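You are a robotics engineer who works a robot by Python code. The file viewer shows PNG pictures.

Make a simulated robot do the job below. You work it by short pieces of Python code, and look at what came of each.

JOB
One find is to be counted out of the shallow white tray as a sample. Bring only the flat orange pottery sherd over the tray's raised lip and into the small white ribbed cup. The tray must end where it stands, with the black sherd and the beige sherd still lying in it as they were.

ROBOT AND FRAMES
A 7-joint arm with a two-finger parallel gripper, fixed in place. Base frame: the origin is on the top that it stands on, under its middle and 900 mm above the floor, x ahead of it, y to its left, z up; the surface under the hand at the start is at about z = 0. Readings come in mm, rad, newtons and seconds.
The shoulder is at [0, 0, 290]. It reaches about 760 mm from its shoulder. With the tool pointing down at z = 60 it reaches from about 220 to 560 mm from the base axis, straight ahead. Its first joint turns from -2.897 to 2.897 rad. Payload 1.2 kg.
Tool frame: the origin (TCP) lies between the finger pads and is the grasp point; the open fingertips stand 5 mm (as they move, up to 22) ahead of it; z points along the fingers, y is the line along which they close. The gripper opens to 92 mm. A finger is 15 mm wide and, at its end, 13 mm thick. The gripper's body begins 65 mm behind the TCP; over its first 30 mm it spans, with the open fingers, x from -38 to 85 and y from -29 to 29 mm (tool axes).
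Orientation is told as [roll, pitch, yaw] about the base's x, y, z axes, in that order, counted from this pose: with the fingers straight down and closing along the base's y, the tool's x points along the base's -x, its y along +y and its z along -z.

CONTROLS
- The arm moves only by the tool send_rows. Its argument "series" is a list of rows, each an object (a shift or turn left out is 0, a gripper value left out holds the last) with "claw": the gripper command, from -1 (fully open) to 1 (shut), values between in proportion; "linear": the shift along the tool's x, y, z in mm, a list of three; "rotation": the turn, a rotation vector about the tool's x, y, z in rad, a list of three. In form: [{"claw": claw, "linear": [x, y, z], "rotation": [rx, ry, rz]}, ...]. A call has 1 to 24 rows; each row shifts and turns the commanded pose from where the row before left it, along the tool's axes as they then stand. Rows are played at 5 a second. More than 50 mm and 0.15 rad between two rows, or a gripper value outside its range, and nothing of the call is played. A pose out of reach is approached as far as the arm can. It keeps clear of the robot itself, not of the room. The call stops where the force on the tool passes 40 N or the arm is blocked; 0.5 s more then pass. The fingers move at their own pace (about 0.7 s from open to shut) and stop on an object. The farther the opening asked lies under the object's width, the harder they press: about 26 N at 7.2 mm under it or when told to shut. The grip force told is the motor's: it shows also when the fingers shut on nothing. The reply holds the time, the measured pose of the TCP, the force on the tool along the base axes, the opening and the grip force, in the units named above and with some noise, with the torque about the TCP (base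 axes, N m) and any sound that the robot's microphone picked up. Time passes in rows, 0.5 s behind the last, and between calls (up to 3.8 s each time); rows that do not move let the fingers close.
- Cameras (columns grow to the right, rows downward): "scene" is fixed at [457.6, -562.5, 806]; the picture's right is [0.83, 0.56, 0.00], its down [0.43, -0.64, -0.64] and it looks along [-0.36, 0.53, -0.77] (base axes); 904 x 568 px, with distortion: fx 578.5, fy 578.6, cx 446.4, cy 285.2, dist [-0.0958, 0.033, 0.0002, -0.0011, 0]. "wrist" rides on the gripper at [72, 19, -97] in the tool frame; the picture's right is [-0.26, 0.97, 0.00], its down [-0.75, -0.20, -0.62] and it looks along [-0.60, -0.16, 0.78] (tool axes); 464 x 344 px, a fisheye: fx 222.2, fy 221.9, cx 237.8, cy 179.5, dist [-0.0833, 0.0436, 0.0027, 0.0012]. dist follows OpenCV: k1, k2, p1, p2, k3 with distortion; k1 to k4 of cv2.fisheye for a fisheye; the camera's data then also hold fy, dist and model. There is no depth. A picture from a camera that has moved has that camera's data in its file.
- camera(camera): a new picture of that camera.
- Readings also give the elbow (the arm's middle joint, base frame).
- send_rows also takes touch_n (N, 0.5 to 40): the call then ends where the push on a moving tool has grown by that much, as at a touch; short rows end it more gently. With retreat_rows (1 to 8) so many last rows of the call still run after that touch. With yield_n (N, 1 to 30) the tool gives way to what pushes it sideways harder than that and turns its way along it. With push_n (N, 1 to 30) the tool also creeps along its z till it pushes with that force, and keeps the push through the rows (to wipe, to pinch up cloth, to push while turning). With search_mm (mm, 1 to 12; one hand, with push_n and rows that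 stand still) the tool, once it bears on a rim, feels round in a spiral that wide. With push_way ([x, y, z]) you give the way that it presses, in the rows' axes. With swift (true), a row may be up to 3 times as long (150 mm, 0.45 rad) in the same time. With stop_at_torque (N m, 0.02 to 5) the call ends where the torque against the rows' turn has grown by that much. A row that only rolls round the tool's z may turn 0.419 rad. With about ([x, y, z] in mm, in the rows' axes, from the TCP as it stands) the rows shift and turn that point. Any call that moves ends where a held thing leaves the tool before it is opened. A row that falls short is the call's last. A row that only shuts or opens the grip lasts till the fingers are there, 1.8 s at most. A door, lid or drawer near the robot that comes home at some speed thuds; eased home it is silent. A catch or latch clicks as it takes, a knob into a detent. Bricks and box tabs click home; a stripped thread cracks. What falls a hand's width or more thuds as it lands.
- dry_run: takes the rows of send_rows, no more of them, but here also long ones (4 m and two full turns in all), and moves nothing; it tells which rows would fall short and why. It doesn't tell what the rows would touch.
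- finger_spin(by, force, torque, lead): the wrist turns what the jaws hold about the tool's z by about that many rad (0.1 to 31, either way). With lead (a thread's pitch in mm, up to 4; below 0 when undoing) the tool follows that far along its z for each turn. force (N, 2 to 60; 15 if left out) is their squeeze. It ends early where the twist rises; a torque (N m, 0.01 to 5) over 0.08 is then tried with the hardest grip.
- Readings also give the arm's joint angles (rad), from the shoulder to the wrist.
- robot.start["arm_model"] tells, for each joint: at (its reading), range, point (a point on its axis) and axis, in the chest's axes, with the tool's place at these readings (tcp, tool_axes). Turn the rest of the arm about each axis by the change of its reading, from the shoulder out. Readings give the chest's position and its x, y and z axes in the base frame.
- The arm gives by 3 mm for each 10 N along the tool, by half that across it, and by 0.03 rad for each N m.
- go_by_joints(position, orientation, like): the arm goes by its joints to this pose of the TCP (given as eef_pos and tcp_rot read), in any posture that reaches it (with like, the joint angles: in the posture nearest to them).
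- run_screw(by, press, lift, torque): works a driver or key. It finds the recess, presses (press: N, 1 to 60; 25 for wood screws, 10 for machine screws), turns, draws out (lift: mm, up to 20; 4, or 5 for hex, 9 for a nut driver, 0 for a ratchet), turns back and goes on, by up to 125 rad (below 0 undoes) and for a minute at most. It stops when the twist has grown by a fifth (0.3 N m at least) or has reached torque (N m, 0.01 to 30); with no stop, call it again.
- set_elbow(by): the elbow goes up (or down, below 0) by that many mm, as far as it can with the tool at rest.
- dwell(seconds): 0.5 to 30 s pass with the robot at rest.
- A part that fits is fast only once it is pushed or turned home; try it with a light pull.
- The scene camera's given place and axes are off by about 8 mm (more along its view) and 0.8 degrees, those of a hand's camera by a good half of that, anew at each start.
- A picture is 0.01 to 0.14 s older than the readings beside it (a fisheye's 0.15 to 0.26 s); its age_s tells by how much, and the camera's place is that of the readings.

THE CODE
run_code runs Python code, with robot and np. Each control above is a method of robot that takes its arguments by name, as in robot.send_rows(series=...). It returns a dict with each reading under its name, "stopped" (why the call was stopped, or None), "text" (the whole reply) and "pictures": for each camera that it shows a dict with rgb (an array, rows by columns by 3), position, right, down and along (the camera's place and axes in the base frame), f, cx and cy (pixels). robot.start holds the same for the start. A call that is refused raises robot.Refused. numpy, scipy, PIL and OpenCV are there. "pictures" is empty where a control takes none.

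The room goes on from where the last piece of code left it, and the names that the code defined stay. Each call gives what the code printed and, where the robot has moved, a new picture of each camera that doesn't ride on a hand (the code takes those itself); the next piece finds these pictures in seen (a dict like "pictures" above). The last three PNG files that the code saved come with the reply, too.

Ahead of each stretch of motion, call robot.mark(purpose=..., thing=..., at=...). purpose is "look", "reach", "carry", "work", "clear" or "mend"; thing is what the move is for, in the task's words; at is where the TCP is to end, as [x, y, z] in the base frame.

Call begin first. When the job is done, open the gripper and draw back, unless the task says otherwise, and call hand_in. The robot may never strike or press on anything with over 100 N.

Request:
begin()

```text
The code runs in /workdir/runs/start0.
t: 0.0
eef_pos: [368.6, -131.9, 366.0]
tcp_rot: [-0.002, 0.001, 0.0]
contact_force: [0.0, 0.4, 0.5]
torque: [0.0, -0.02, -0.01]
opening: 92.1
grip_force: 0.2
joint angles: [0.337, 0.321, -0.026, 1.339, -0.091, 1.482, -0.271]
elbow: [114.1, -41.4, 554.6]
chest position: [0.2, 0.3, 289.2]
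chest axes: [[1.0, 0.0, 0.0], [0.0, 1.0, 0.0], [0.0, 0.0, 1.0]]
at 0 s; pictures: scene
```

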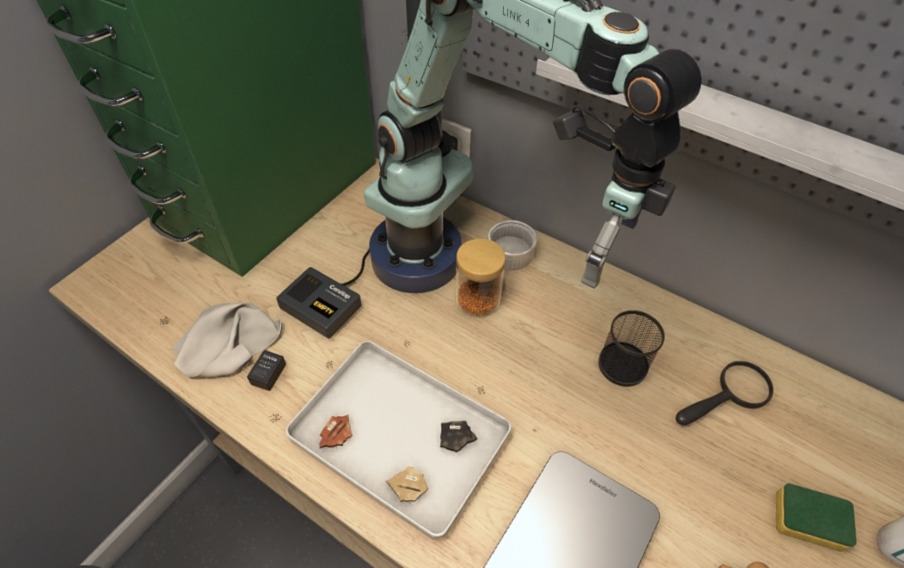

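```python
import numpy as np, cv2
from PIL import Image
print(robot.start.keys())
print(robot.start['arm_model'])
s=robot.camera(camera='scene'); w=robot.camera(camera='wrist')
S=s['pictures']['scene']; W=w['pictures']['wrist']
for P in (S,W): print({k:v for k,v in P.items() if k!='rgb'})
def crop(P,box,sc,name):
    im=Image.fromarray(P['rgb']).crop(box); im=im.resize((im.width*sc,im.height*sc),Image.BICUBIC); im.save(name)
crop(S,(270,320,530,550),4,'a.png')
crop(S,(430,200,570,330),7,'b.png')
crop(W,(0,0,464,344),2,'c.png')
```

```text
dict_keys(['stopped', 'text', 't', 'eef_pos', 'tcp_rot', 'contact_force', 'torque', 'opening', 'grip_force', 'joint angles', 'elbow', 'chest position', 'chest axes', 'pictures', 'arm_model'])
{'at': [0.33685, 0.32114, -0.02583, 1.33919, -0.09111, 1.48109, -0.2707], 'range': [[-2.86234, 2.86234], [-1.46608, 2.05949], [-2.56563, 2.56563], [0.03491, 2.56563], [-1.46608, 1.46608], [-2.00713, 2.00713], [-3.00197, 3.00197]], 'point': [[0.0, 0.0, -100.0], [0.0, 0.0, 0.0], [25.9, -9.1, 82.6], [113.0, -40.4, 265.8], [316.7, -117.3, 276.3], [368.6, -131.7, 271.5], [368.6, -131.7, 201.5]], 'axis': [[0.0, 0.0, -1.0], [0.3306, 0.9438, 0.0], [0.2979, -0.1043, 0.9489], [0.3536, 0.9354, -0.0082], [-0.0864, 0.024, -0.996], [0.2673, 0.9636, 0.0], [0.0, 0.0, -1.0]], 'slides': [False, False, False, False, False, False, False], 'tcp': [368.6, -131.7, 75.5], 'tool_axes': [[-1.0, 0.0, 0.0], [0.0, 1.0, 0.0], [0.0, 0.0, -1.0]]}
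{'position': array([ 457.6, -562.5,  806. ]), 'right': array([0.8267, 0.5626, 0.    ]), 'down': array([ 0.4339, -0.6376, -0.6365]), 'along': array([-0.3581,  0.5262, -0.7713]), 'f': 578.5, 'cx': 446.4, 'cy': 285.2, 'fy': 578.6, 'dist': array([-0.0958,  0.033 ,  0.0002, -0.0011,  0.    ]), 'model': 'radial', 'age_s': 0.04}
{'position': array([ 296.8, -110.6,  463.2]), 'right': array([2.617e-01, 9.652e-01, 2.000e-04]), 'down': array([ 0.7533, -0.2044,  0.625 ]), 'along': array([ 0.6033, -0.1634, -0.7806]), 'f': 222.2, 'cx': 237.8, 'cy': 179.5, 'fy': 221.9, 'dist': array([-0.0833,  0.0436,  0.0027,  0.0012]), 'model': 'fisheye', 'age_s': 0.231}
at 0 s; pictures: a.png, b.png, c.png
```

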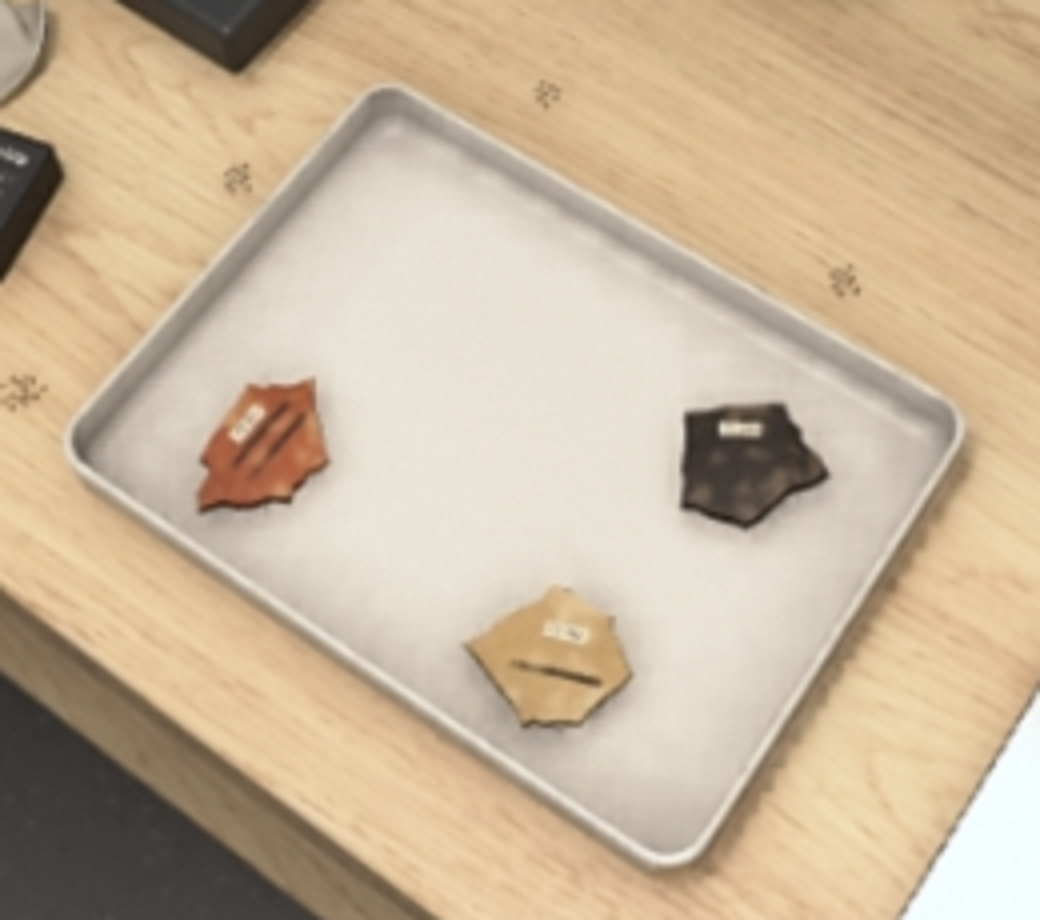

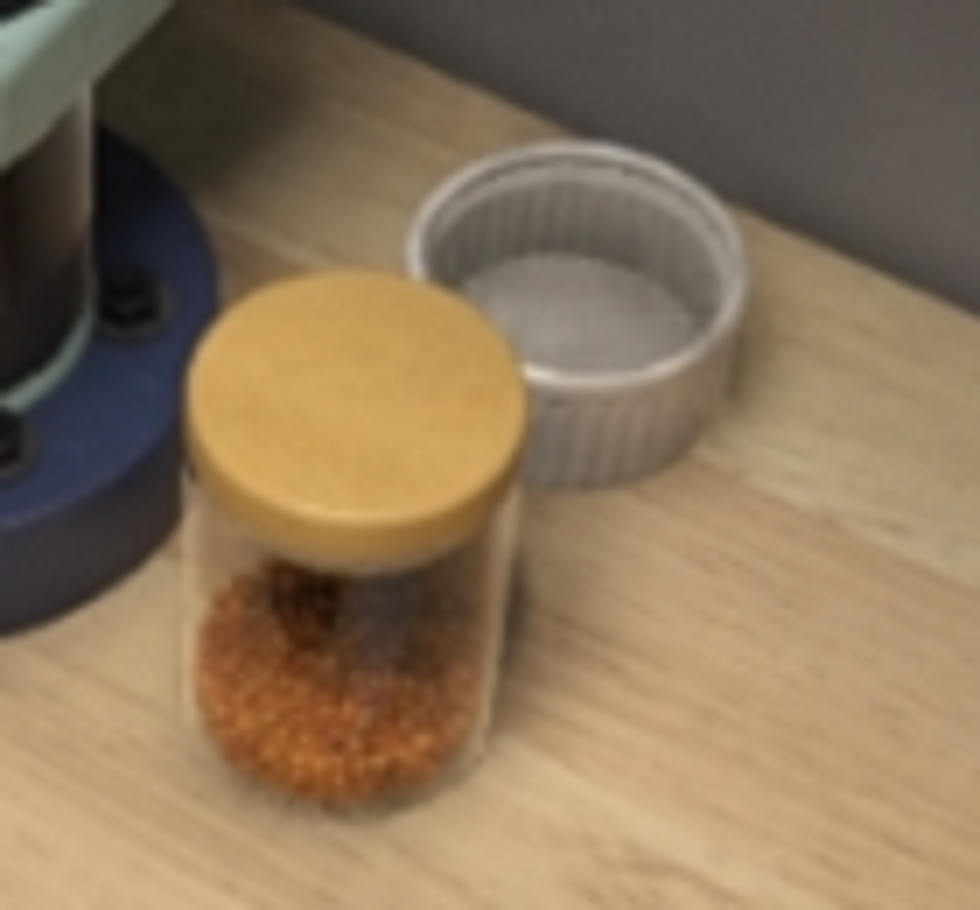

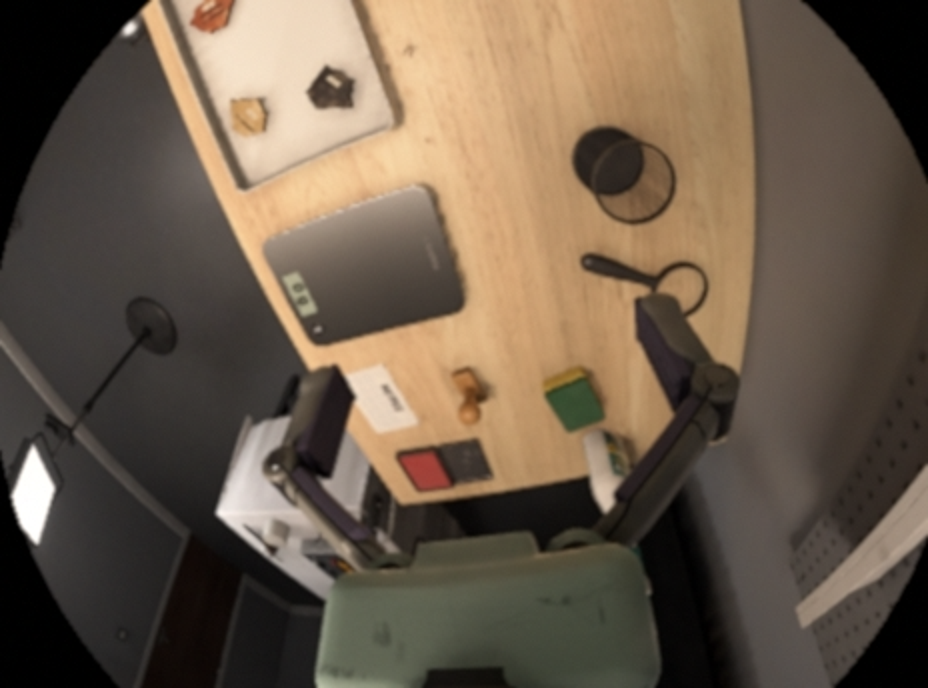

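```python
from scipy.spatial.transform import Rotation as Rot
def Kof(P): return np.array([[P['f'],0,P['cx']],[0,P.get('fy',P['f']),P['cy']],[0,0,1.]])
def Rof(P): return np.stack([P['right'],P['down'],P['along']],1)
def ray(P,uv):
    p=np.array(uv,float).reshape(-1,1,2)
    if P['model']=='fisheye': n=cv2.fisheye.undistortPoints(p,Kof(P),np.array(P['dist']).reshape(4,1))
    else: n=cv2.undistortPoints(p,Kof(P),np.array(P['dist']))
    n=n.reshape(-1,2); d=np.c_[n,np.ones(len(n))]@Rof(P).T
    return d/np.linalg.norm(d,axis=1,keepdims=True)
def hit(P,uv,z=0):
    d=ray(P,uv); o=np.array(P['position']); return o+d*((z-o[2])/d[:,2])[:,None]
def proj(P,X):
    X=(np.array(X,float).reshape(-1,3)-P['position'])@Rof(P)
    if P['model']=='fisheye': u,_=cv2.fisheye.projectPoints(X.reshape(-1,1,3),np.zeros(3),np.zeros(3),Kof(P),np.array(P['dist']).reshape(4,1))
    else: u,_=cv2.projectPoints(X.reshape(-1,1,3),np.zeros(3),np.zeros(3),Kof(P),np.array(P['dist']))
    return u.reshape(-1,2)
def ortho(P,x0,x1,y0,y1,z,sc,name=None,grid=20):
    xs=np.arange(x0,x1,1/sc); ys=np.arange(y1,y0,-1/sc)
    X,Y=np.meshgrid(xs,ys); u=proj(P,np.c_[X.ravel(),Y.ravel(),np.full(X.size,z)]).astype(np.float32)
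    im=cv2.remap(P['rgb'],u[:,0].reshape(X.shape),u[:,1].reshape(X.shape),cv2.INTER_CUBIC)
    if name:
        o=im.copy()
        for x in range(int(np.ceil(x0/grid))*grid,int(x1),grid):
            c=int((x-x0)*sc); o[:,c]=(0.6*o[:,c]+0.4*np.array([0,0,255])); cv2.putText(o,str(x),(c+2,12),0,0.4,(0,0,255),1)
        for y in range(int(np.ceil((y0+1)/grid))*grid,int(y1),grid):
            c=int((y1-y)*sc); o[c]=(0.6*o[c]+0.4*np.array([0,0,255])); cv2.putText(o,str(y),(2,c-2),0,0.4,(0,0,255),1)
        Image.fromarray(o).save(name)
    return im
np.set_printoptions(precision=3,suppress=True)
ortho(S,-150,600,-500,250,0,1.3,'a.png',50)
ortho(S,60,200,-450,-310,5,7,'b.png',10)
ortho(W,60,400,-500,-160,5,3,'c.png',20)
a=np.array([[68,445],[388,88],[963,420],[675,865]])/4+[270,320]-.375
for z in (10,20,25): print(z,hit(S,a,z))
c=np.array([[408,265],[745,268],[580,143],[580,388]])/7+[430,200]-.43
for z in (35,40,45,50,55): print(z,hit(S,c,z))
print('cup bottom front',hit(S,np.array([[570,487],[685,455]])/7+[430,200]-.43,0))
j=np.array([[188,400],[528,400],[358,270],[358,522]])/7+[430,200]-.43
for z in (100,110,120,130): print(z,hit(S,j,z))
print('jar bottom front',hit(S,np.array([[335,820],[190,700],[490,720]])/7+[430,200]-.43,0))
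```

```text
10 [[  49.555 -386.46    10.   ]
 [  47.016 -193.751   10.   ]
 [ 319.403 -189.143   10.   ]
 [ 322.643 -382.889   10.   ]]
20 [[  54.681 -388.671   20.   ]
 [  52.174 -198.384   20.   ]
 [ 321.139 -193.833   20.   ]
 [ 324.338 -385.145   20.   ]]
25 [[  57.244 -389.777   25.   ]
 [  54.753 -200.7     25.   ]
 [ 322.007 -196.178   25.   ]
 [ 325.186 -386.273   25.   ]]
35 [[ 98.593 101.883  35.   ]
 [173.202 151.618  35.   ]
 [113.102 168.025  35.   ]
 [158.554  89.263  35.   ]]
40 [[100.921  97.575  40.   ]
 [175.047 146.987  40.   ]
 [115.336 163.287  40.   ]
 [160.493  85.036  40.   ]]
45 [[103.249  93.266  45.   ]
 [176.891 142.356  45.   ]
 [117.571 158.55   45.   ]
 [162.433  80.809  45.   ]]
50 [[105.578  88.957  50.   ]
 [178.735 137.725  50.   ]
 [119.805 153.812  50.   ]
 [164.372  76.583  50.   ]]
55 [[107.906  84.649  55.   ]
 [180.58  133.094  55.   ]
 [122.039 149.075  55.   ]
 [166.311  72.356  55.   ]]
cup bottom front [[160.598  86.543   0.   ]
 [180.306 113.682  -0.   ]]
100 [[109.22  -21.174 100.   ]
 [175.528  24.042 100.   ]
 [119.716  37.58  100.   ]
 [162.474 -30.734 100.   ]]
110 [[114.155 -28.841 110.   ]
 [179.524  15.734 110.   ]
 [124.502  29.08  110.   ]
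 [166.655 -38.267 110.   ]]
120 [[119.089 -36.509 120.   ]
 [183.519   7.426 120.   ]
 [129.288  20.581 120.   ]
 [170.835 -45.799 120.   ]]
130 [[124.024 -44.176 130.   ]
 [187.515  -0.882 130.   ]
 [134.074  12.081 130.   ]
 [175.015 -53.331 130.   ]]
jar bottom front [[167.516 -40.843   0.   ]
 [117.036 -29.617   0.   ]
 [183.149   7.593   0.   ]]
at 0 s; pictures: a.png, b.png, c.png
```

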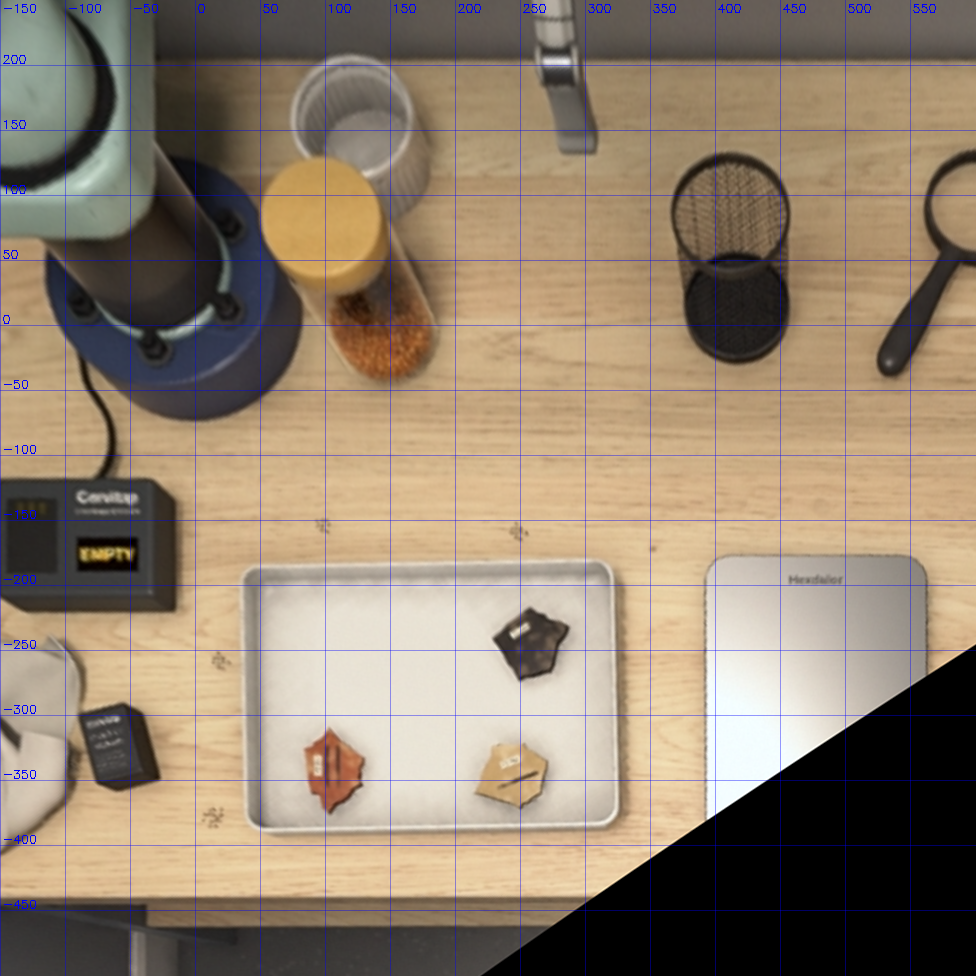

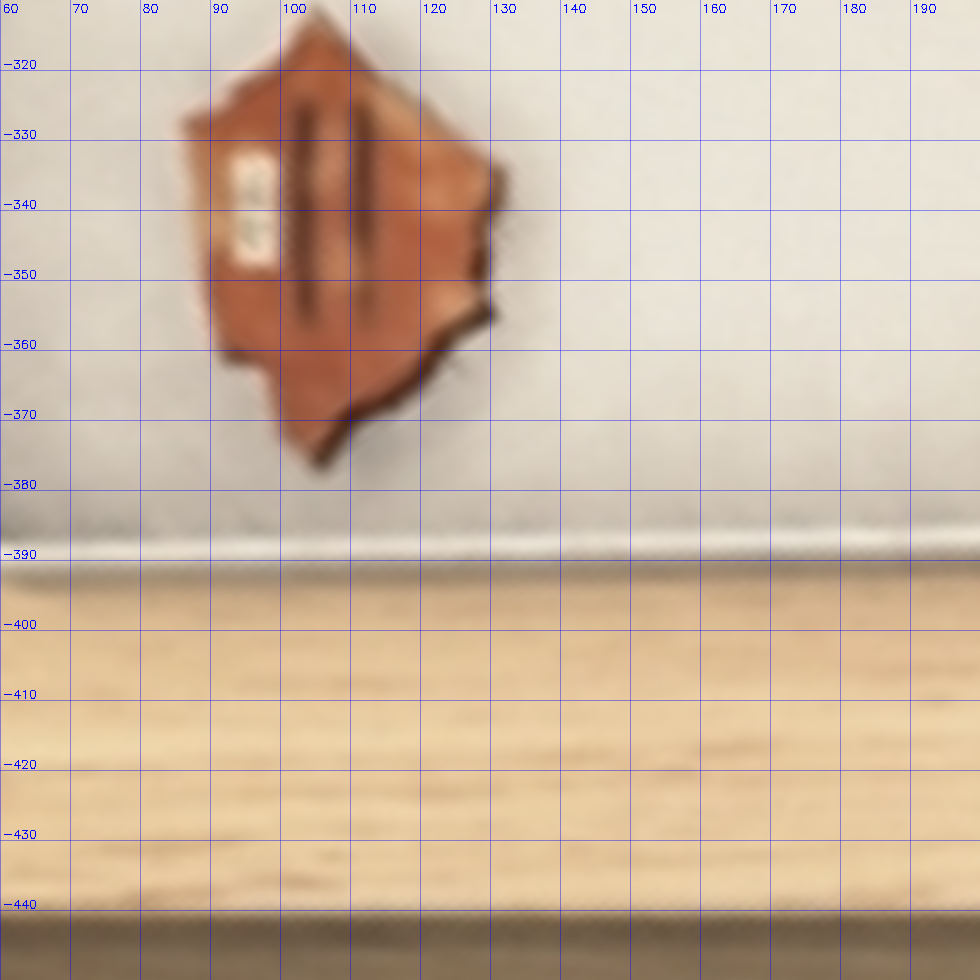

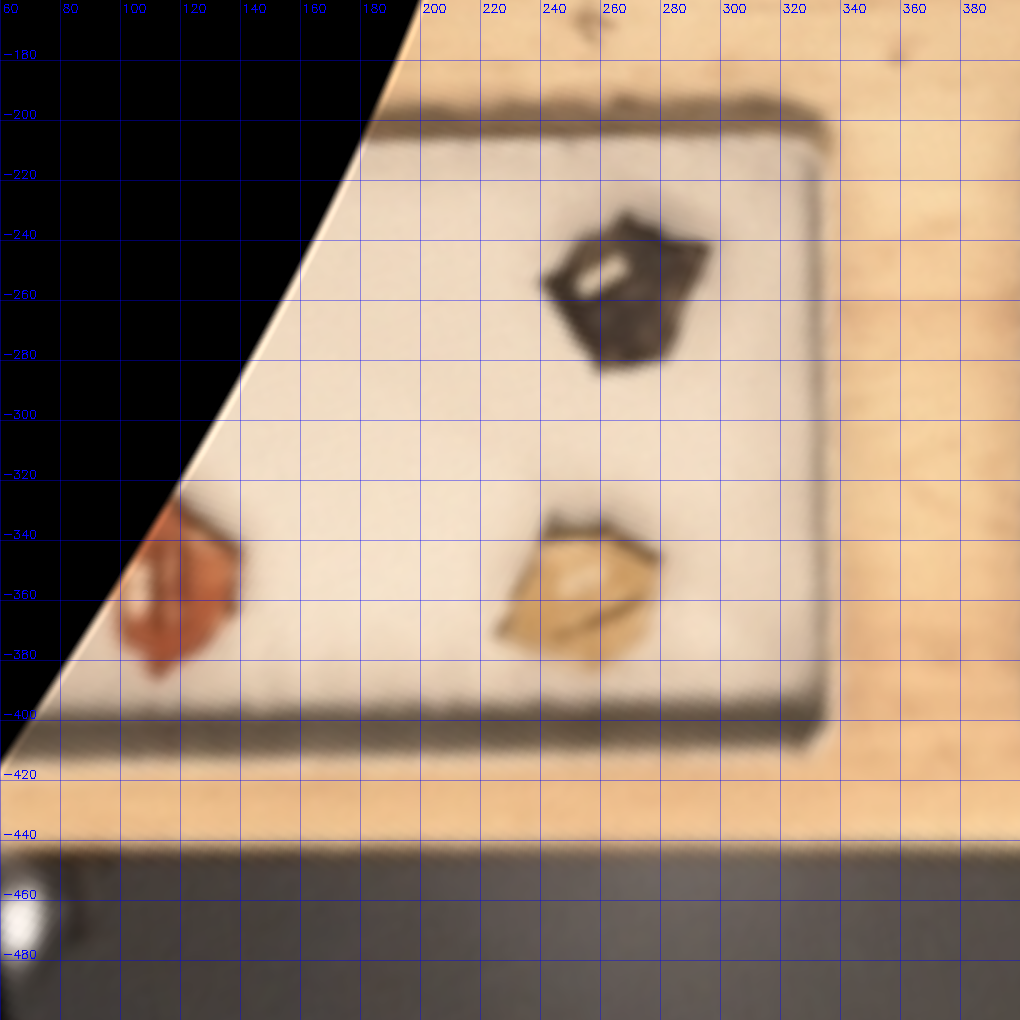

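```python
def avg(cam,n=6):
    Ps=[robot.camera(camera=cam)['pictures'][cam] for _ in range(n)]
    P=dict(Ps[-1]); P['rgb']=np.mean([p['rgb'] for p in Ps],0).round().astype(np.uint8)
    for k in ('position','right','down','along'): P[k]=np.mean([p[k] for p in Ps],0)
    return P
S0=avg('scene'); W0=avg('wrist')
crop(S0,(420,0,904,300),3,'a.png')
crop(W0,(344,130,464,344),5,'b.png')
crop(S0,(340,80,560,310),5,'c.png')
```

```text
at 0 s; pictures: a.png, b.png, c.png
```

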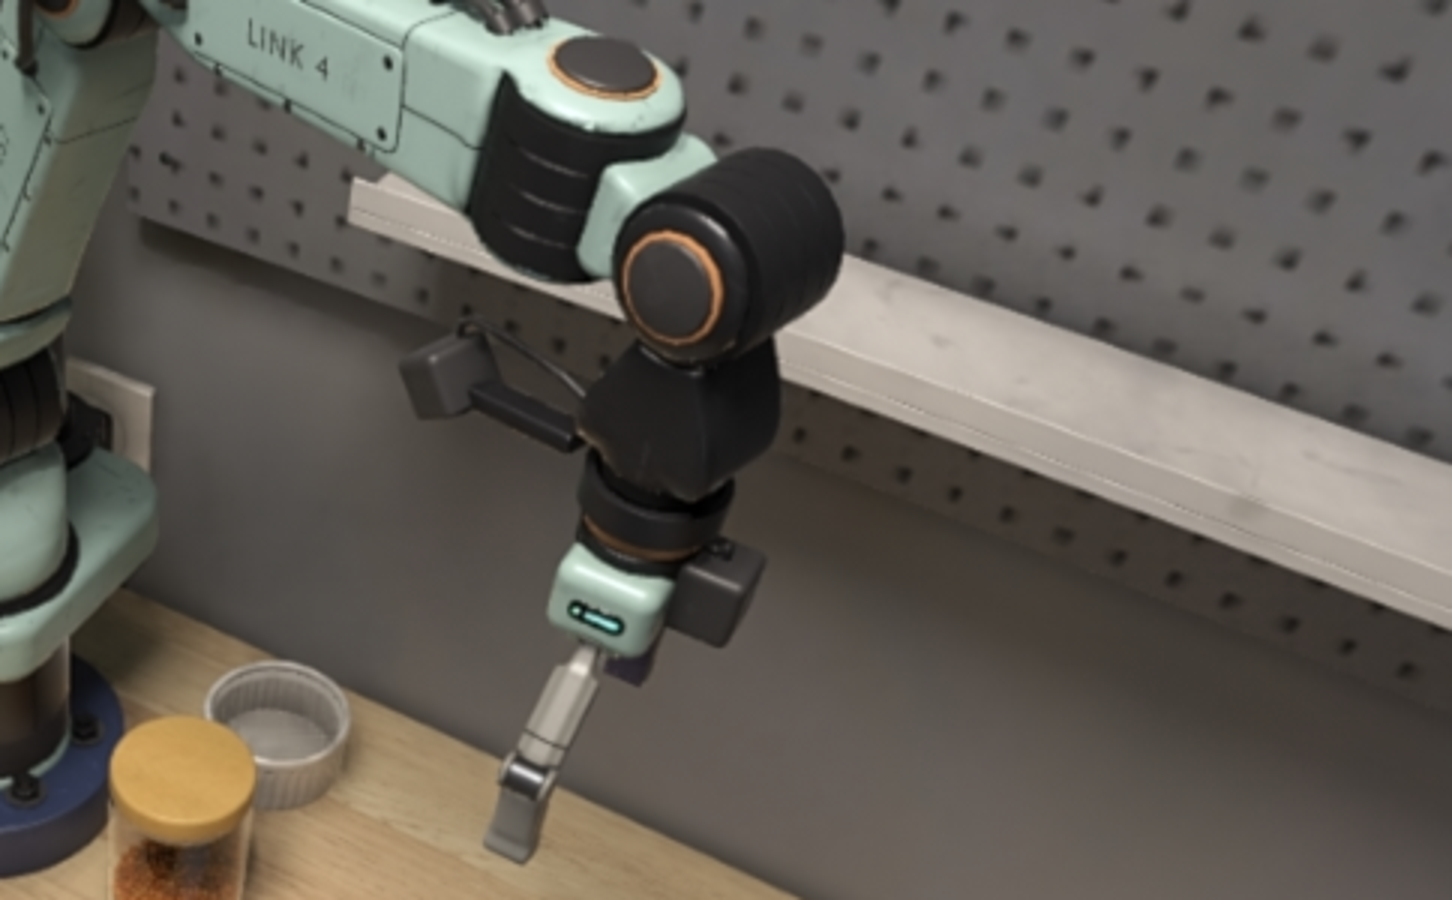

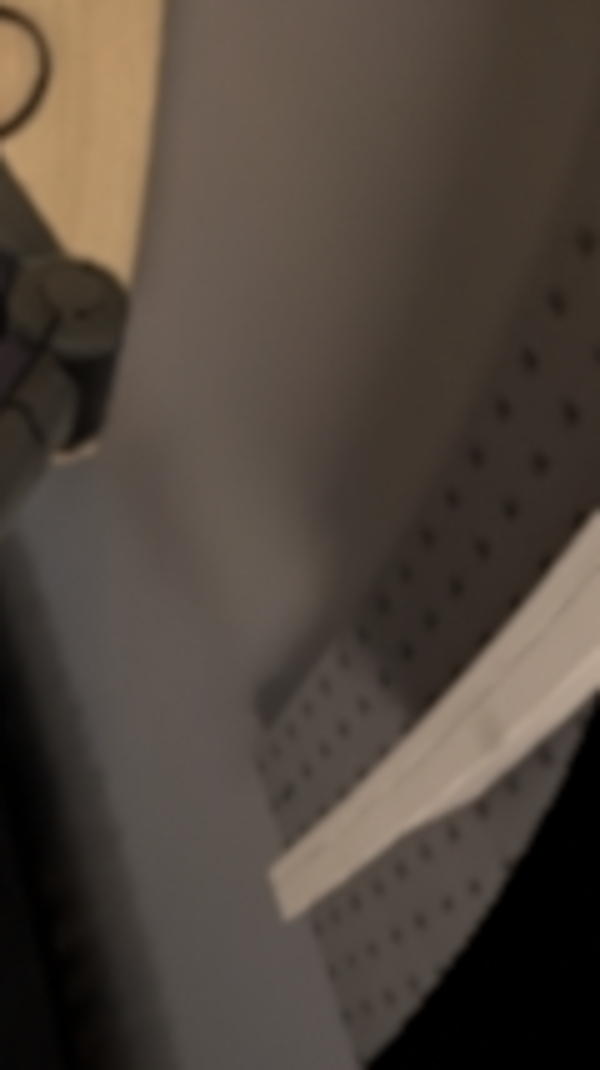

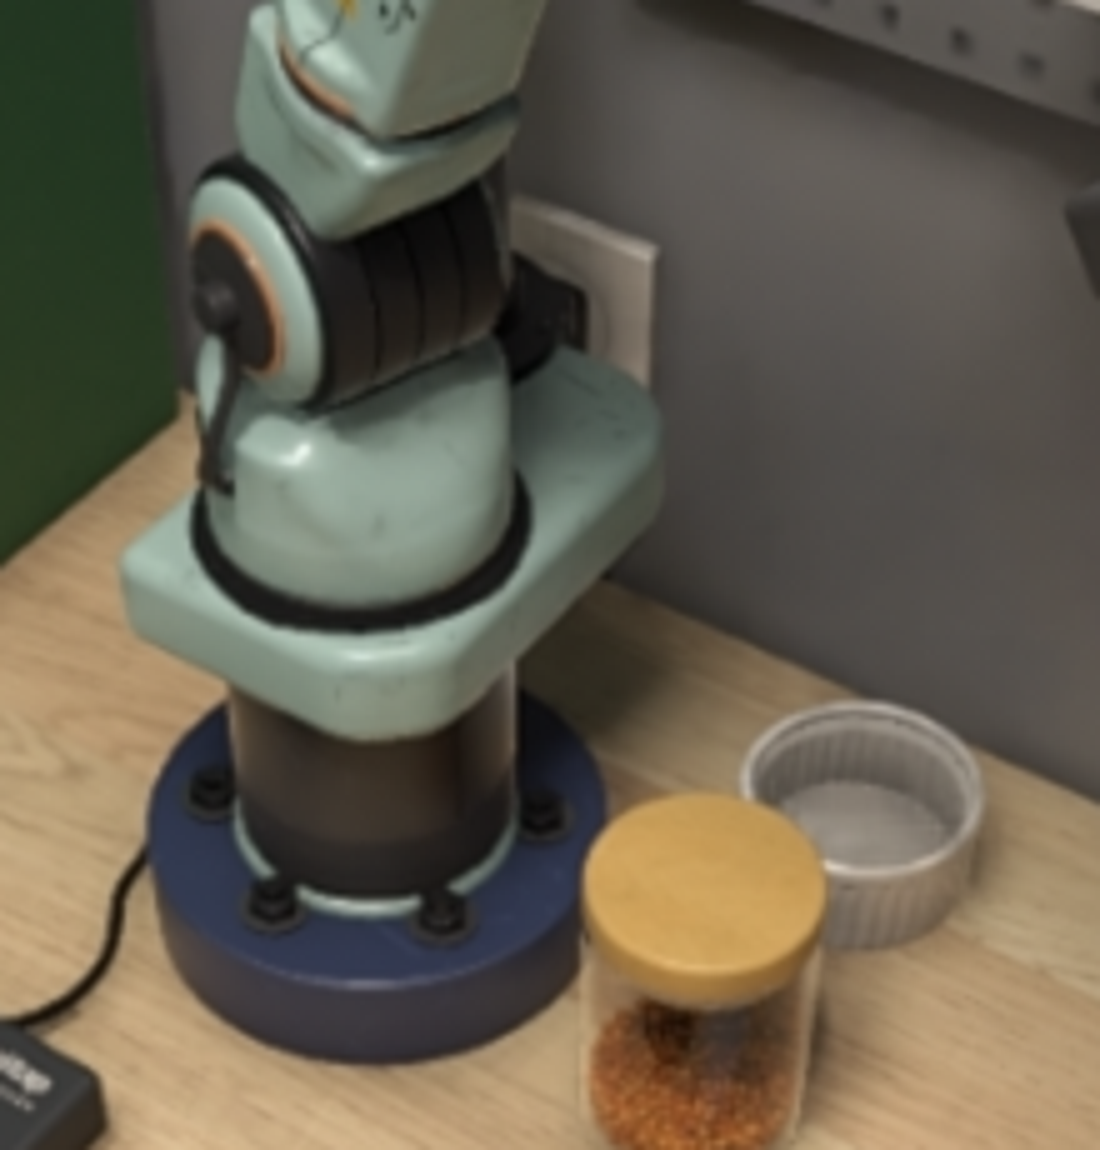

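```python
print('cam in scene',proj(S0,W0['position']),'tcp',proj(S0,[368.6,-131.9,366]),'wrist',proj(S0,[368.6,-131.9,561.5]), 'tip', proj(S0,[368.6,-131.9-52,361]))
def yz(P,uv):
    d=ray(P,uv); return np.array(P['position'])[1:], d[:,2]/d[:,1]
def tri(us,uw):
    o1,s1=yz(S0,np.array(us)/3+[420,0]-.33); o2,s2=yz(W0,np.array(uw)/5+[344,130]-.4)
    print(s1,s2)
    s1=s1.mean(); s2=s2.mean()
    y=(o2[1]-o1[1]+s1*o1[0]-s2*o2[0])/(s1-s2); return y,o1[1]+s1*(y-o1[0])
print('shelf front bottom',tri([[350,222],[785,380],[1450,625]],[[270,873],[430,705],[595,515]]))
print('shelf front top',tri([[352,182],[785,335],[1450,570]],[[287,920],[400,835]]))
print('pegboard bottom',tri([[130,215],[430,318],[800,465]],[[262,730],[340,630]]))
def hity(P,uv,y):
    d=ray(P,uv); o=np.array(P['position']); return o+d*((y-o[1])/d[:,1])[:,None]
for y in (100,120,140): print(hity(S0,np.array([[350,222],[352,182]])/3+[420,0],y))
for y in (180,200): print(hity(S0,np.array([[850,255],[1450,455],[130,215]])/3+[420,0],y))
print('wall foot W',hit(W0,np.array([[165,10],[155,150],[135,280]])/5+[344,130],0))
```

```text
cam in scene [[570.359 142.341]] tcp [[608.213 253.434]] wrist [[659.24   86.249]] tip [[585.95  288.441]]
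[-0.628 -0.631 -0.628] [-0.34  -0.357 -0.348]
shelf front bottom (np.float64(98.72707169124727), np.float64(390.2721030892419))
[-0.599 -0.601 -0.596] [-0.234 -0.232]
shelf front top (np.float64(87.01463149500383), np.float64(417.2038379113344))
[-0.682 -0.678 -0.685] [-0.588 -0.576]
pegboard bottom (np.float64(238.29059507373918), np.float64(260.0607496869311))
[[155.976 100.    389.613]
 [154.541 100.    409.044]]
[[146.871 120.    377.043]
 [145.392 120.    397.06 ]]
[[137.765 140.    364.473]
 [136.243 140.    385.077]]
[[359.12  180.    406.403]
 [604.415 180.    409.632]
 [-13.429 180.    299.278]]
[[356.468 200.    395.639]
 [608.369 200.    398.956]
 [-26.117 200.    285.629]]
wall foot W [[594.301 199.122   0.   ]
 [689.508 201.796   0.   ]
 [793.767 201.592   0.   ]]
at 0 s; pictures: none, as the robot has not moved
```

```python
from scipy.optimize import least_squares
M=robot.start['arm_model']; Q0=np.array(M['at']); RNG=np.array(M['range']); CH=np.array([0,0,290.])
PT=np.array(M['point'])+CH; AX=np.array(M['axis']); AX/=np.linalg.norm(AX,axis=1,keepdims=True)
R0=np.diag([-1.,1,-1])
def fk(q):
    R=np.eye(3); t=np.zeros(3); pts=[]; axs=[]
    for i in range(7):
        pts.append(R@PT[i]+t); axs.append(R@AX[i])
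        Ri=Rot.from_rotvec(AX[i]*(q[i]-Q0[i])).as_matrix(); t=t+R@(PT[i]-Ri@PT[i]); R=R@Ri
    return R@(np.array(M['tcp'])+CH)+t, R@R0, np.array(pts), np.array(axs)
def Rm(rpy): return Rot.from_euler('xyz',rpy).as_matrix()@R0
def rpy(R): return Rot.from_matrix(R@R0.T).as_euler('xyz')
def ik(p,R,q0,fix=None):
    def f(q):
        a,b,_,_=fk(q); r=np.r_[a-p,200*Rot.from_matrix(b@R.T).as_rotvec(),0.05*(q-q0)]
        if fix: r=np.r_[r,200*(q[fix[0]]-fix[1])]
        return r
    s=least_squares(f,np.clip(q0,RNG[:,0]+1e-3,RNG[:,1]-1e-3),bounds=(RNG[:,0],RNG[:,1])); return s.x,np.linalg.norm(s.fun[:6])
def rows_from(poses,p,R,claws=None):
    out=[]
    for i,(p1,R1) in enumerate(poses):
        r={'linear':(R.T@(np.array(p1)-p)).tolist(),'rotation':Rot.from_matrix(R.T@R1).as_rotvec().tolist()}
        if claws is not None and claws[i] is not None: r['claw']=float(claws[i])
        out.append(r); p=np.array(p1,float); R=R1
    return out
p0=np.array(robot.start['eef_pos']); Rs=Rm(robot.start['tcp_rot'])
for sg in (1,-1):
    poses=[([112,-350,120],Rm([0,0,sg*1.57])),([112,-350,20],Rm([0,0,sg*1.57])),([112,-350,150],Rm([0,0,sg*1.57])),([270,-100,180],Rm([0,0,1.5])),([240,60,170],Rm([0,0,2.3])),([142,115,100],Rm([0,0,2.5])),([142,115,30],Rm([0,0,2.5]))]
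    d=robot.dry_run(series=rows_from(poses,p0,Rs)); print(d)
for q5 in (0,.4,.7,.9,1.1,-.4,-.7,-.9,-1.1):
    q,e=ik(np.array([142,115,30]),Rm([0,0,2.5]),np.array([-.7,.8,0,2.4,0,0,-1.8]),(4,q5)); print(q,round(e,2),fk(q)[2][3:5].round().tolist())
```

```text
{'stopped': None, 'text': 'would fall short: row 6, 7 (row 6: joint 4 at its end (1 is at the shoulder); short by 72.0 mm and 0.122 rad; no clear posture reaches the last pose from here; it does with the tool turned by [-0.262, -0.035, 0.0] rad about the base axes)', 'would fall short': 'row 6, 7 (row 6: joint 4 at its end (1 is at the shoulder); short by 72.0 mm and 0.122 rad; no clear posture reaches the last pose from here; it does with the tool turned by [-0.262, -0.035, 0.0] rad about the base axes)', 'pictures': {}}
{'stopped': None, 'text': 'would fall short: row 6, 7 (row 6: joint 4 at its end (1 is at the shoulder); short by 75.0 mm and 0.122 rad; no clear posture reaches the last pose from here; it does with the tool turned by [-0.262, -0.035, 0.0] rad about the base axes)', 'would fall short': 'row 6, 7 (row 6: joint 4 at its end (1 is at the shoulder); short by 75.0 mm and 0.122 rad; no clear posture reaches the last pose from here; it does with the tool turned by [-0.262, -0.035, 0.0] rad about the base axes)', 'pictures': {}}
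[-0.681  0.696 -0.     2.566  0.    -0.061 -1.819] 17.36 [[162.0, 132.0, 493.0], [165.0, 134.0, 275.0]]
[-0.223  0.79   0.577  2.566  0.4   -0.056 -1.799] 17.51 [[215.0, 65.0, 476.0], [165.0, 134.0, 275.0]]
[ 0.011  0.955  0.904  2.566  0.699 -0.047 -1.786] 17.81 [[248.0, 21.0, 443.0], [165.0, 134.0, 275.0]]
[ 0.114  1.09   1.076  2.566  0.899 -0.039 -1.779] 18.09 [[265.0, -4.0, 412.0], [165.0, 134.0, 275.0]]
[ 0.186  1.238  1.222  2.566  1.099 -0.029 -1.773] 18.43 [[278.0, -24.0, 375.0], [165.0, 134.0, 275.0]]
[-1.139  0.79  -0.577  2.566 -0.4   -0.056 -1.84 ] 17.53 [[109.0, 196.0, 476.0], [165.0, 134.0, 275.0]]
[-1.372  0.955 -0.905  2.566 -0.699 -0.047 -1.853] 17.85 [[72.0, 238.0, 443.0], [165.0, 134.0, 275.0]]
[-1.476  1.09  -1.076  2.566 -0.899 -0.039 -1.86 ] 18.14 [[51.0, 260.0, 412.0], [165.0, 134.0, 275.0]]
[-1.548  1.238 -1.223  2.566 -1.099 -0.029 -1.866] 18.47 [[35.0, 277.0, 375.0], [165.0, 134.0, 275.0]]
at 0 s; pictures: scene
```

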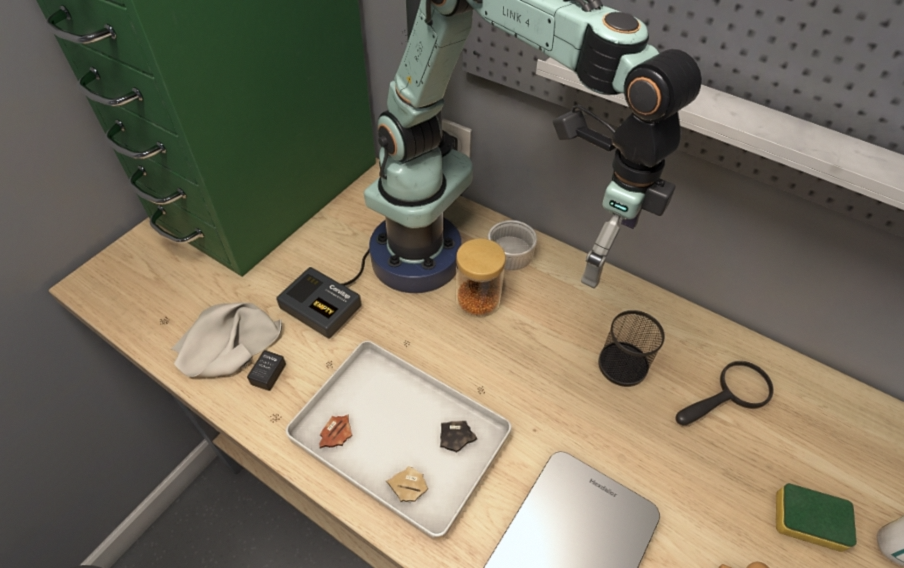

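```python
def jac(q):
    p,R,pts,axs=fk(q); return np.r_[np.cross(axs,p-pts).T/1000,axs.T]
def track(q,poses):
    out=[]
    for p1,R1 in poses:
        for _ in range(30):
            p,R,_,_=fk(q); e=np.r_[(np.array(p1)-p)/1000,Rot.from_matrix(R1@R.T).as_rotvec()]
            J=jac(q); q=np.clip(q+0.5*J.T@np.linalg.solve(J@J.T+1e-5*np.eye(6),e),RNG[:,0],RNG[:,1])
        out.append(q.copy())
    return out
def dbox(X,lo,hi): return np.linalg.norm(np.maximum(0,np.maximum(np.array(lo)-X,X-np.array(hi))),axis=1).min()
def clear(q):
    p,R,pts,axs=fk(q); ch=[pts[1],pts[3],pts[4],pts[5],p-65*R[:,2]]
    X=np.concatenate([np.linspace(a,b,15) for a,b in zip(ch,ch[1:])])
    H=np.array([[x,y,z] for x,y,z in [(32,0,20),(-32,0,20),(0,35,20),(0,-35,20),(0,50,-20),(0,-50,-20),(95,35,-97),(95,0,-97),(-60,20,-80),(-60,-20,-80),(0,40,-65),(0,-40,-65)]])@R.T+p
    dj=np.hypot(np.maximum(0,np.hypot(H[:,0]-148,H[:,1]+10)-42),np.maximum(0,H[:,2]-118)).min()
    return dict(shelf=round(dbox(X,(145,88,380),(900,210,420))),wall=round(200-X[:,1].max()),xmin=round(X[:,0].min()),jar=round(dj))
print('cabinet',hit(S0,[[243,275],[375,163]],0))
Rg=Rm([0,0,-1.5])
for q5 in (0.4,0.6,0.8):
    qh,e=ik(np.array([112,-350,90]),Rg,np.array([1.6,1,.7,1.8,q5,.5,.3]),(4,q5)); print('q5',q5,qh,e,fk(qh)[2][3])
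    for t in np.linspace(0,1,6): q=Q0+(qh-Q0)*t; print('   ',fk(q)[0].round(),rpy(fk(q)[1]),clear(q))
    way=[([112,-350,20],[0,0,-1.5]),([115,-345,80],[0,0,-1.5]),([200,-250,120],[0,.05,-1.15]),([265,-120,125],[0,.15,-.75]),([270,0,115],[0,.25,-.35]),([230,90,100],[0,.33,-.1]),([160,115,85],[0,.35,0]),([148,115,35],[0,.35,0])]
    for (p,r),q in zip(way,track(qh,[(p,Rm(r)) for p,r in way])): print(p,q,fk(q)[2][3].round(),clear(q))
print(robot.dry_run(series=rows_from([(p,Rm(r)) for p,r in way],p0,Rs))['text'])
```

```text
cabinet [[-241.951 -204.348    0.   ]
 [-242.815  187.377    0.   ]]
q5 0.4 [1.619 0.726 0.532 1.927 0.4   0.525 0.087] 4.422128045441497e-06 [   4.969 -212.347  489.835]
    [ 369. -132.  366.] [0. 0. 0.] {'shelf': 139, 'wall': 200, 'xmin': 0, 'jar': 292}
    [ 354. -201.  302.] [ 0.032 -0.    -0.322] {'shelf': 153, 'wall': 200, 'xmin': 0, 'jar': 266}
    [ 314. -265.  240.] [ 0.044  0.007 -0.64 ] {'shelf': 167, 'wall': 200, 'xmin': 0, 'jar': 253}
    [ 255. -313.  182.] [ 0.037  0.014 -0.946] {'shelf': 180, 'wall': 200, 'xmin': 0, 'jar': 244}
    [ 185. -342.  132.] [ 0.02   0.013 -1.234] {'shelf': 189, 'wall': 200, 'xmin': 0, 'jar': 224}
    [ 112. -350.   90.] [ 0.   0.  -1.5] {'shelf': 192, 'wall': 200, 'xmin': 0, 'jar': 212}
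[112, -350, 20] [1.58  0.927 0.478 1.892 0.403 0.353 0.075] [  11. -248.  443.] {'shelf': 192, 'wall': 200, 'xmin': 0, 'jar': 201}
[115, -345, 80] [1.61  0.748 0.534 1.944 0.403 0.488 0.101] [   7. -217.  485.] {'shelf': 192, 'wall': 200, 'xmin': 0, 'jar': 205}
[200, -250, 120] [1.412 0.597 0.703 2.096 0.426 0.574 0.126] [  48. -177.  517.] {'shelf': 188, 'wall': 200, 'xmin': 0, 'jar': 150}
[265, -120, 125] [1.081 0.618 0.863 2.141 0.498 0.652 0.172] [ 107. -152.  515.] {'shelf': 176, 'wall': 200, 'xmin': 0, 'jar': 84}
[270, 0, 115] [0.73  0.707 0.952 2.154 0.58  0.688 0.163] [ 166. -116.  499.] {'shelf': 105, 'wall': 200, 'xmin': 0, 'jar': 49}
[230, 90, 100] [0.451 0.804 1.022 2.203 0.623 0.665 0.258] [209. -73. 480.] {'shelf': 40, 'wall': 112, 'xmin': 0, 'jar': 55}
[160, 115, 85] [0.355 0.845 1.095 2.413 0.595 0.509 0.437] [221. -54. 472.] {'shelf': 32, 'wall': 85, 'xmin': 0, 'jar': 35}
[148, 115, 35] [0.257 1.02  0.964 2.418 0.633 0.303 0.427] [254. -41. 427.] {'shelf': 60, 'wall': 85, 'xmin': 0, 'jar': 33}
q5 0.6 [1.757 0.803 0.762 1.917 0.6   0.497 0.013] 7.563018405158466e-06 [ -20.99  -223.688  475.938]
    [ 369. -132.  366.] [0. 0. 0.] {'shelf': 139, 'wall': 200, 'xmin': 0, 'jar': 292}
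    [ 356. -201.  297.] [ 0.041  0.005 -0.331] {'shelf': 154, 'wall': 200, 'xmin': 0, 'jar': 264}
    [ 316. -264.  231.] [ 0.055  0.019 -0.656] {'shelf': 170, 'wall': 200, 'xmin': 0, 'jar': 250}
    [ 256. -312.  173.] [ 0.045  0.03  -0.963] {'shelf': 183, 'wall': 200, 'xmin': 0, 'jar': 240}
    [ 185. -340.  125.] [ 0.022  0.026 -1.246] {'shelf': 191, 'wall': 200, 'xmin': 0, 'jar': 221}
    [ 112. -350.   90.] [-0.   0.  -1.5] {'shelf': 192, 'wall': 200, 'xmin': -21, 'jar': 212}
[112, -350, 20] [1.704 0.998 0.682 1.882 0.592 0.322 0.   ] [ -15. -257.  428.] {'shelf': 192, 'wall': 200, 'xmin': -15, 'jar': 201}
[115, -345, 80] [1.747 0.826 0.76  1.935 0.601 0.46  0.03 ] [ -20. -228.  471.] {'shelf': 192, 'wall': 200, 'xmin': -20, 'jar': 205}
[200, -250, 120] [1.553 0.693 0.938 2.089 0.624 0.552 0.071] [  28. -198.  502.] {'shelf': 191, 'wall': 200, 'xmin': 0, 'jar': 150}
[265, -120, 125] [1.191 0.724 1.065 2.134 0.691 0.63  0.124] [ 100. -179.  498.] {'shelf': 183, 'wall': 200, 'xmin': 0, 'jar': 84}
[270, 0, 115] [0.812 0.808 1.116 2.148 0.758 0.667 0.121] [ 170. -140.  481.] {'shelf': 104, 'wall': 200, 'xmin': 0, 'jar': 49}
[230, 90, 100] [0.514 0.904 1.161 2.197 0.787 0.646 0.225] [218. -92. 460.] {'shelf': 41, 'wall': 112, 'xmin': 0, 'jar': 55}
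[160, 115, 85] [0.416 0.956 1.226 2.411 0.752 0.502 0.426] [234. -72. 449.] {'shelf': 38, 'wall': 85, 'xmin': 0, 'jar': 35}
[148, 115, 35] [0.322 1.115 1.08  2.417 0.774 0.297 0.419] [261. -59. 405.] {'shelf': 72, 'wall': 85, 'xmin': 0, 'jar': 33}
q5 0.8 [ 1.861  0.902  0.963  1.904  0.8    0.455 -0.057] 1.2683944940637179e-05 [ -44.462 -235.268  456.498]
    [ 369. -132.  366.] [0. 0. 0.] {'shelf': 139, 'wall': 200, 'xmin': 0, 'jar': 292}
    [ 359. -200.  290.] [ 0.05   0.012 -0.34 ] {'shelf': 155, 'wall': 200, 'xmin': 0, 'jar': 261}
    [ 319. -263.  219.] [ 0.064  0.034 -0.67 ] {'shelf': 172, 'wall': 200, 'xmin': 0, 'jar': 246}
    [ 257. -310.  160.] [ 0.05   0.049 -0.978] {'shelf': 186, 'wall': 200, 'xmin': 0, 'jar': 233}
    [ 185. -337.  116.] [ 0.023  0.041 -1.255] {'shelf': 192, 'wall': 200, 'xmin': 0, 'jar': 217}
    [ 112. -350.   90.] [-0.   0.  -1.5] {'shelf': 192, 'wall': 200, 'xmin': -44, 'jar': 212}
[112, -350, 20] [ 1.803  1.085  0.862  1.869  0.774  0.281 -0.069] [ -39. -264.  408.] {'shelf': 192, 'wall': 200, 'xmin': -39, 'jar': 201}
[115, -345, 80] [ 1.85   0.925  0.958  1.922  0.797  0.42  -0.037] [ -43. -239.  451.] {'shelf': 192, 'wall': 200, 'xmin': -43, 'jar': 205}
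[200, -250, 120] [1.649 0.812 1.135 2.079 0.829 0.519 0.018] [  10. -221.  480.] {'shelf': 192, 'wall': 200, 'xmin': 0, 'jar': 150}
[265, -120, 125] [1.259 0.842 1.23  2.124 0.883 0.6   0.08 ] [  95. -204.  476.] {'shelf': 187, 'wall': 200, 'xmin': 0, 'jar': 84}
[270, 0, 115] [0.863 0.914 1.252 2.139 0.928 0.64  0.084] [ 175. -160.  460.] {'shelf': 103, 'wall': 200, 'xmin': 0, 'jar': 49}
[230, 90, 100] [0.556 1.004 1.277 2.191 0.941 0.624 0.195] [ 227. -107.  438.] {'shelf': 42, 'wall': 112, 'xmin': 0, 'jar': 55}
[160, 115, 85] [0.454 1.066 1.333 2.409 0.9   0.495 0.417] [244. -87. 424.] {'shelf': 44, 'wall': 85, 'xmin': 0, 'jar': 35}
[148, 115, 35] [0.371 1.21  1.18  2.415 0.909 0.29  0.411] [267. -74. 382.] {'shelf': 82, 'wall': 85, 'xmin': 0, 'jar': 33}
every row is in reach
at 0 s; pictures: scene
```

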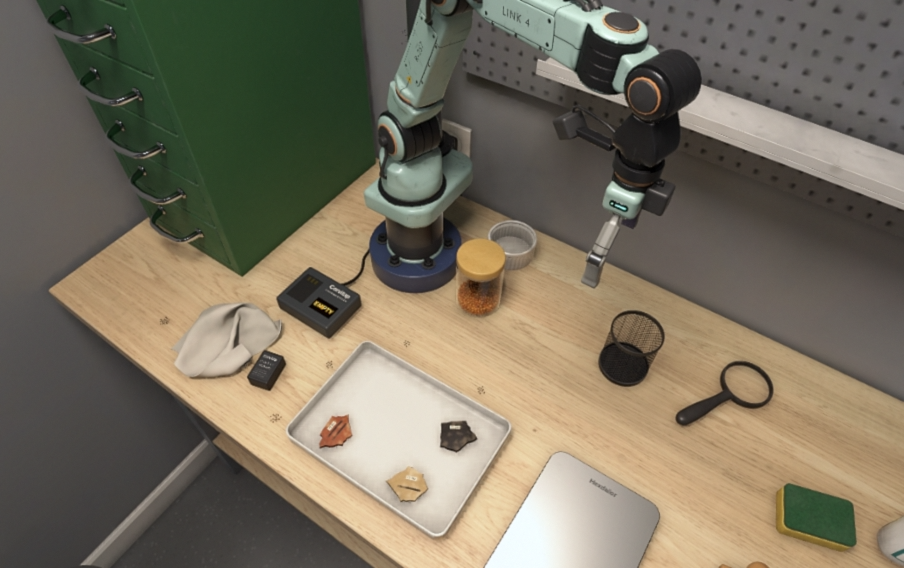

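```python
qh,e=ik(np.array([112,-350,85]),Rg,np.array([1.86,.9,.96,1.9,.8,.45,-.05]),(4,0.85)); print(qh,e)
robot.mark(purpose='reach',thing='orange pottery sherd',at=[112,-350,85])
r=robot.go_by_joints(position=[112,-350,85],orientation=[0,0,-1.5],like=qh.tolist()); print(r['text'])
W1=avg('wrist'); S1=avg('scene'); r1=robot.camera(camera='wrist'); print(r1['text'])
crop(W1,(0,0,464,344),3,'a.png')
ortho(W1,40,180,-420,-280,6,7,'b.png',10)
crop(S1,(230,250,450,500),4,'c.png')
```

```text
[ 1.878  0.943  1.005  1.899  0.85   0.429 -0.074] 1.6759249915609567e-06
t: 3.0
eef_pos: [111.8, -349.4, 84.5]
tcp_rot: [0.0, 0.001, -1.499]
contact_force: [0.4, 0.4, -0.2]
torque: [-0.03, 0.04, -0.01]
opening: 92.1
grip_force: 0.0
joint angles: [1.852, 0.909, 0.946, 1.904, 0.787, 0.447, -0.054]
elbow: [-43.7, -235.8, 455.4]
chest position: [0.2, 0.3, 289.2]
chest axes: [[1.0, 0.0, 0.0], [0.0, 1.0, 0.0], [0.0, 0.0, 1.0]]
taken
at 3 s; pictures: scene, a.png, b.png, c.png
```

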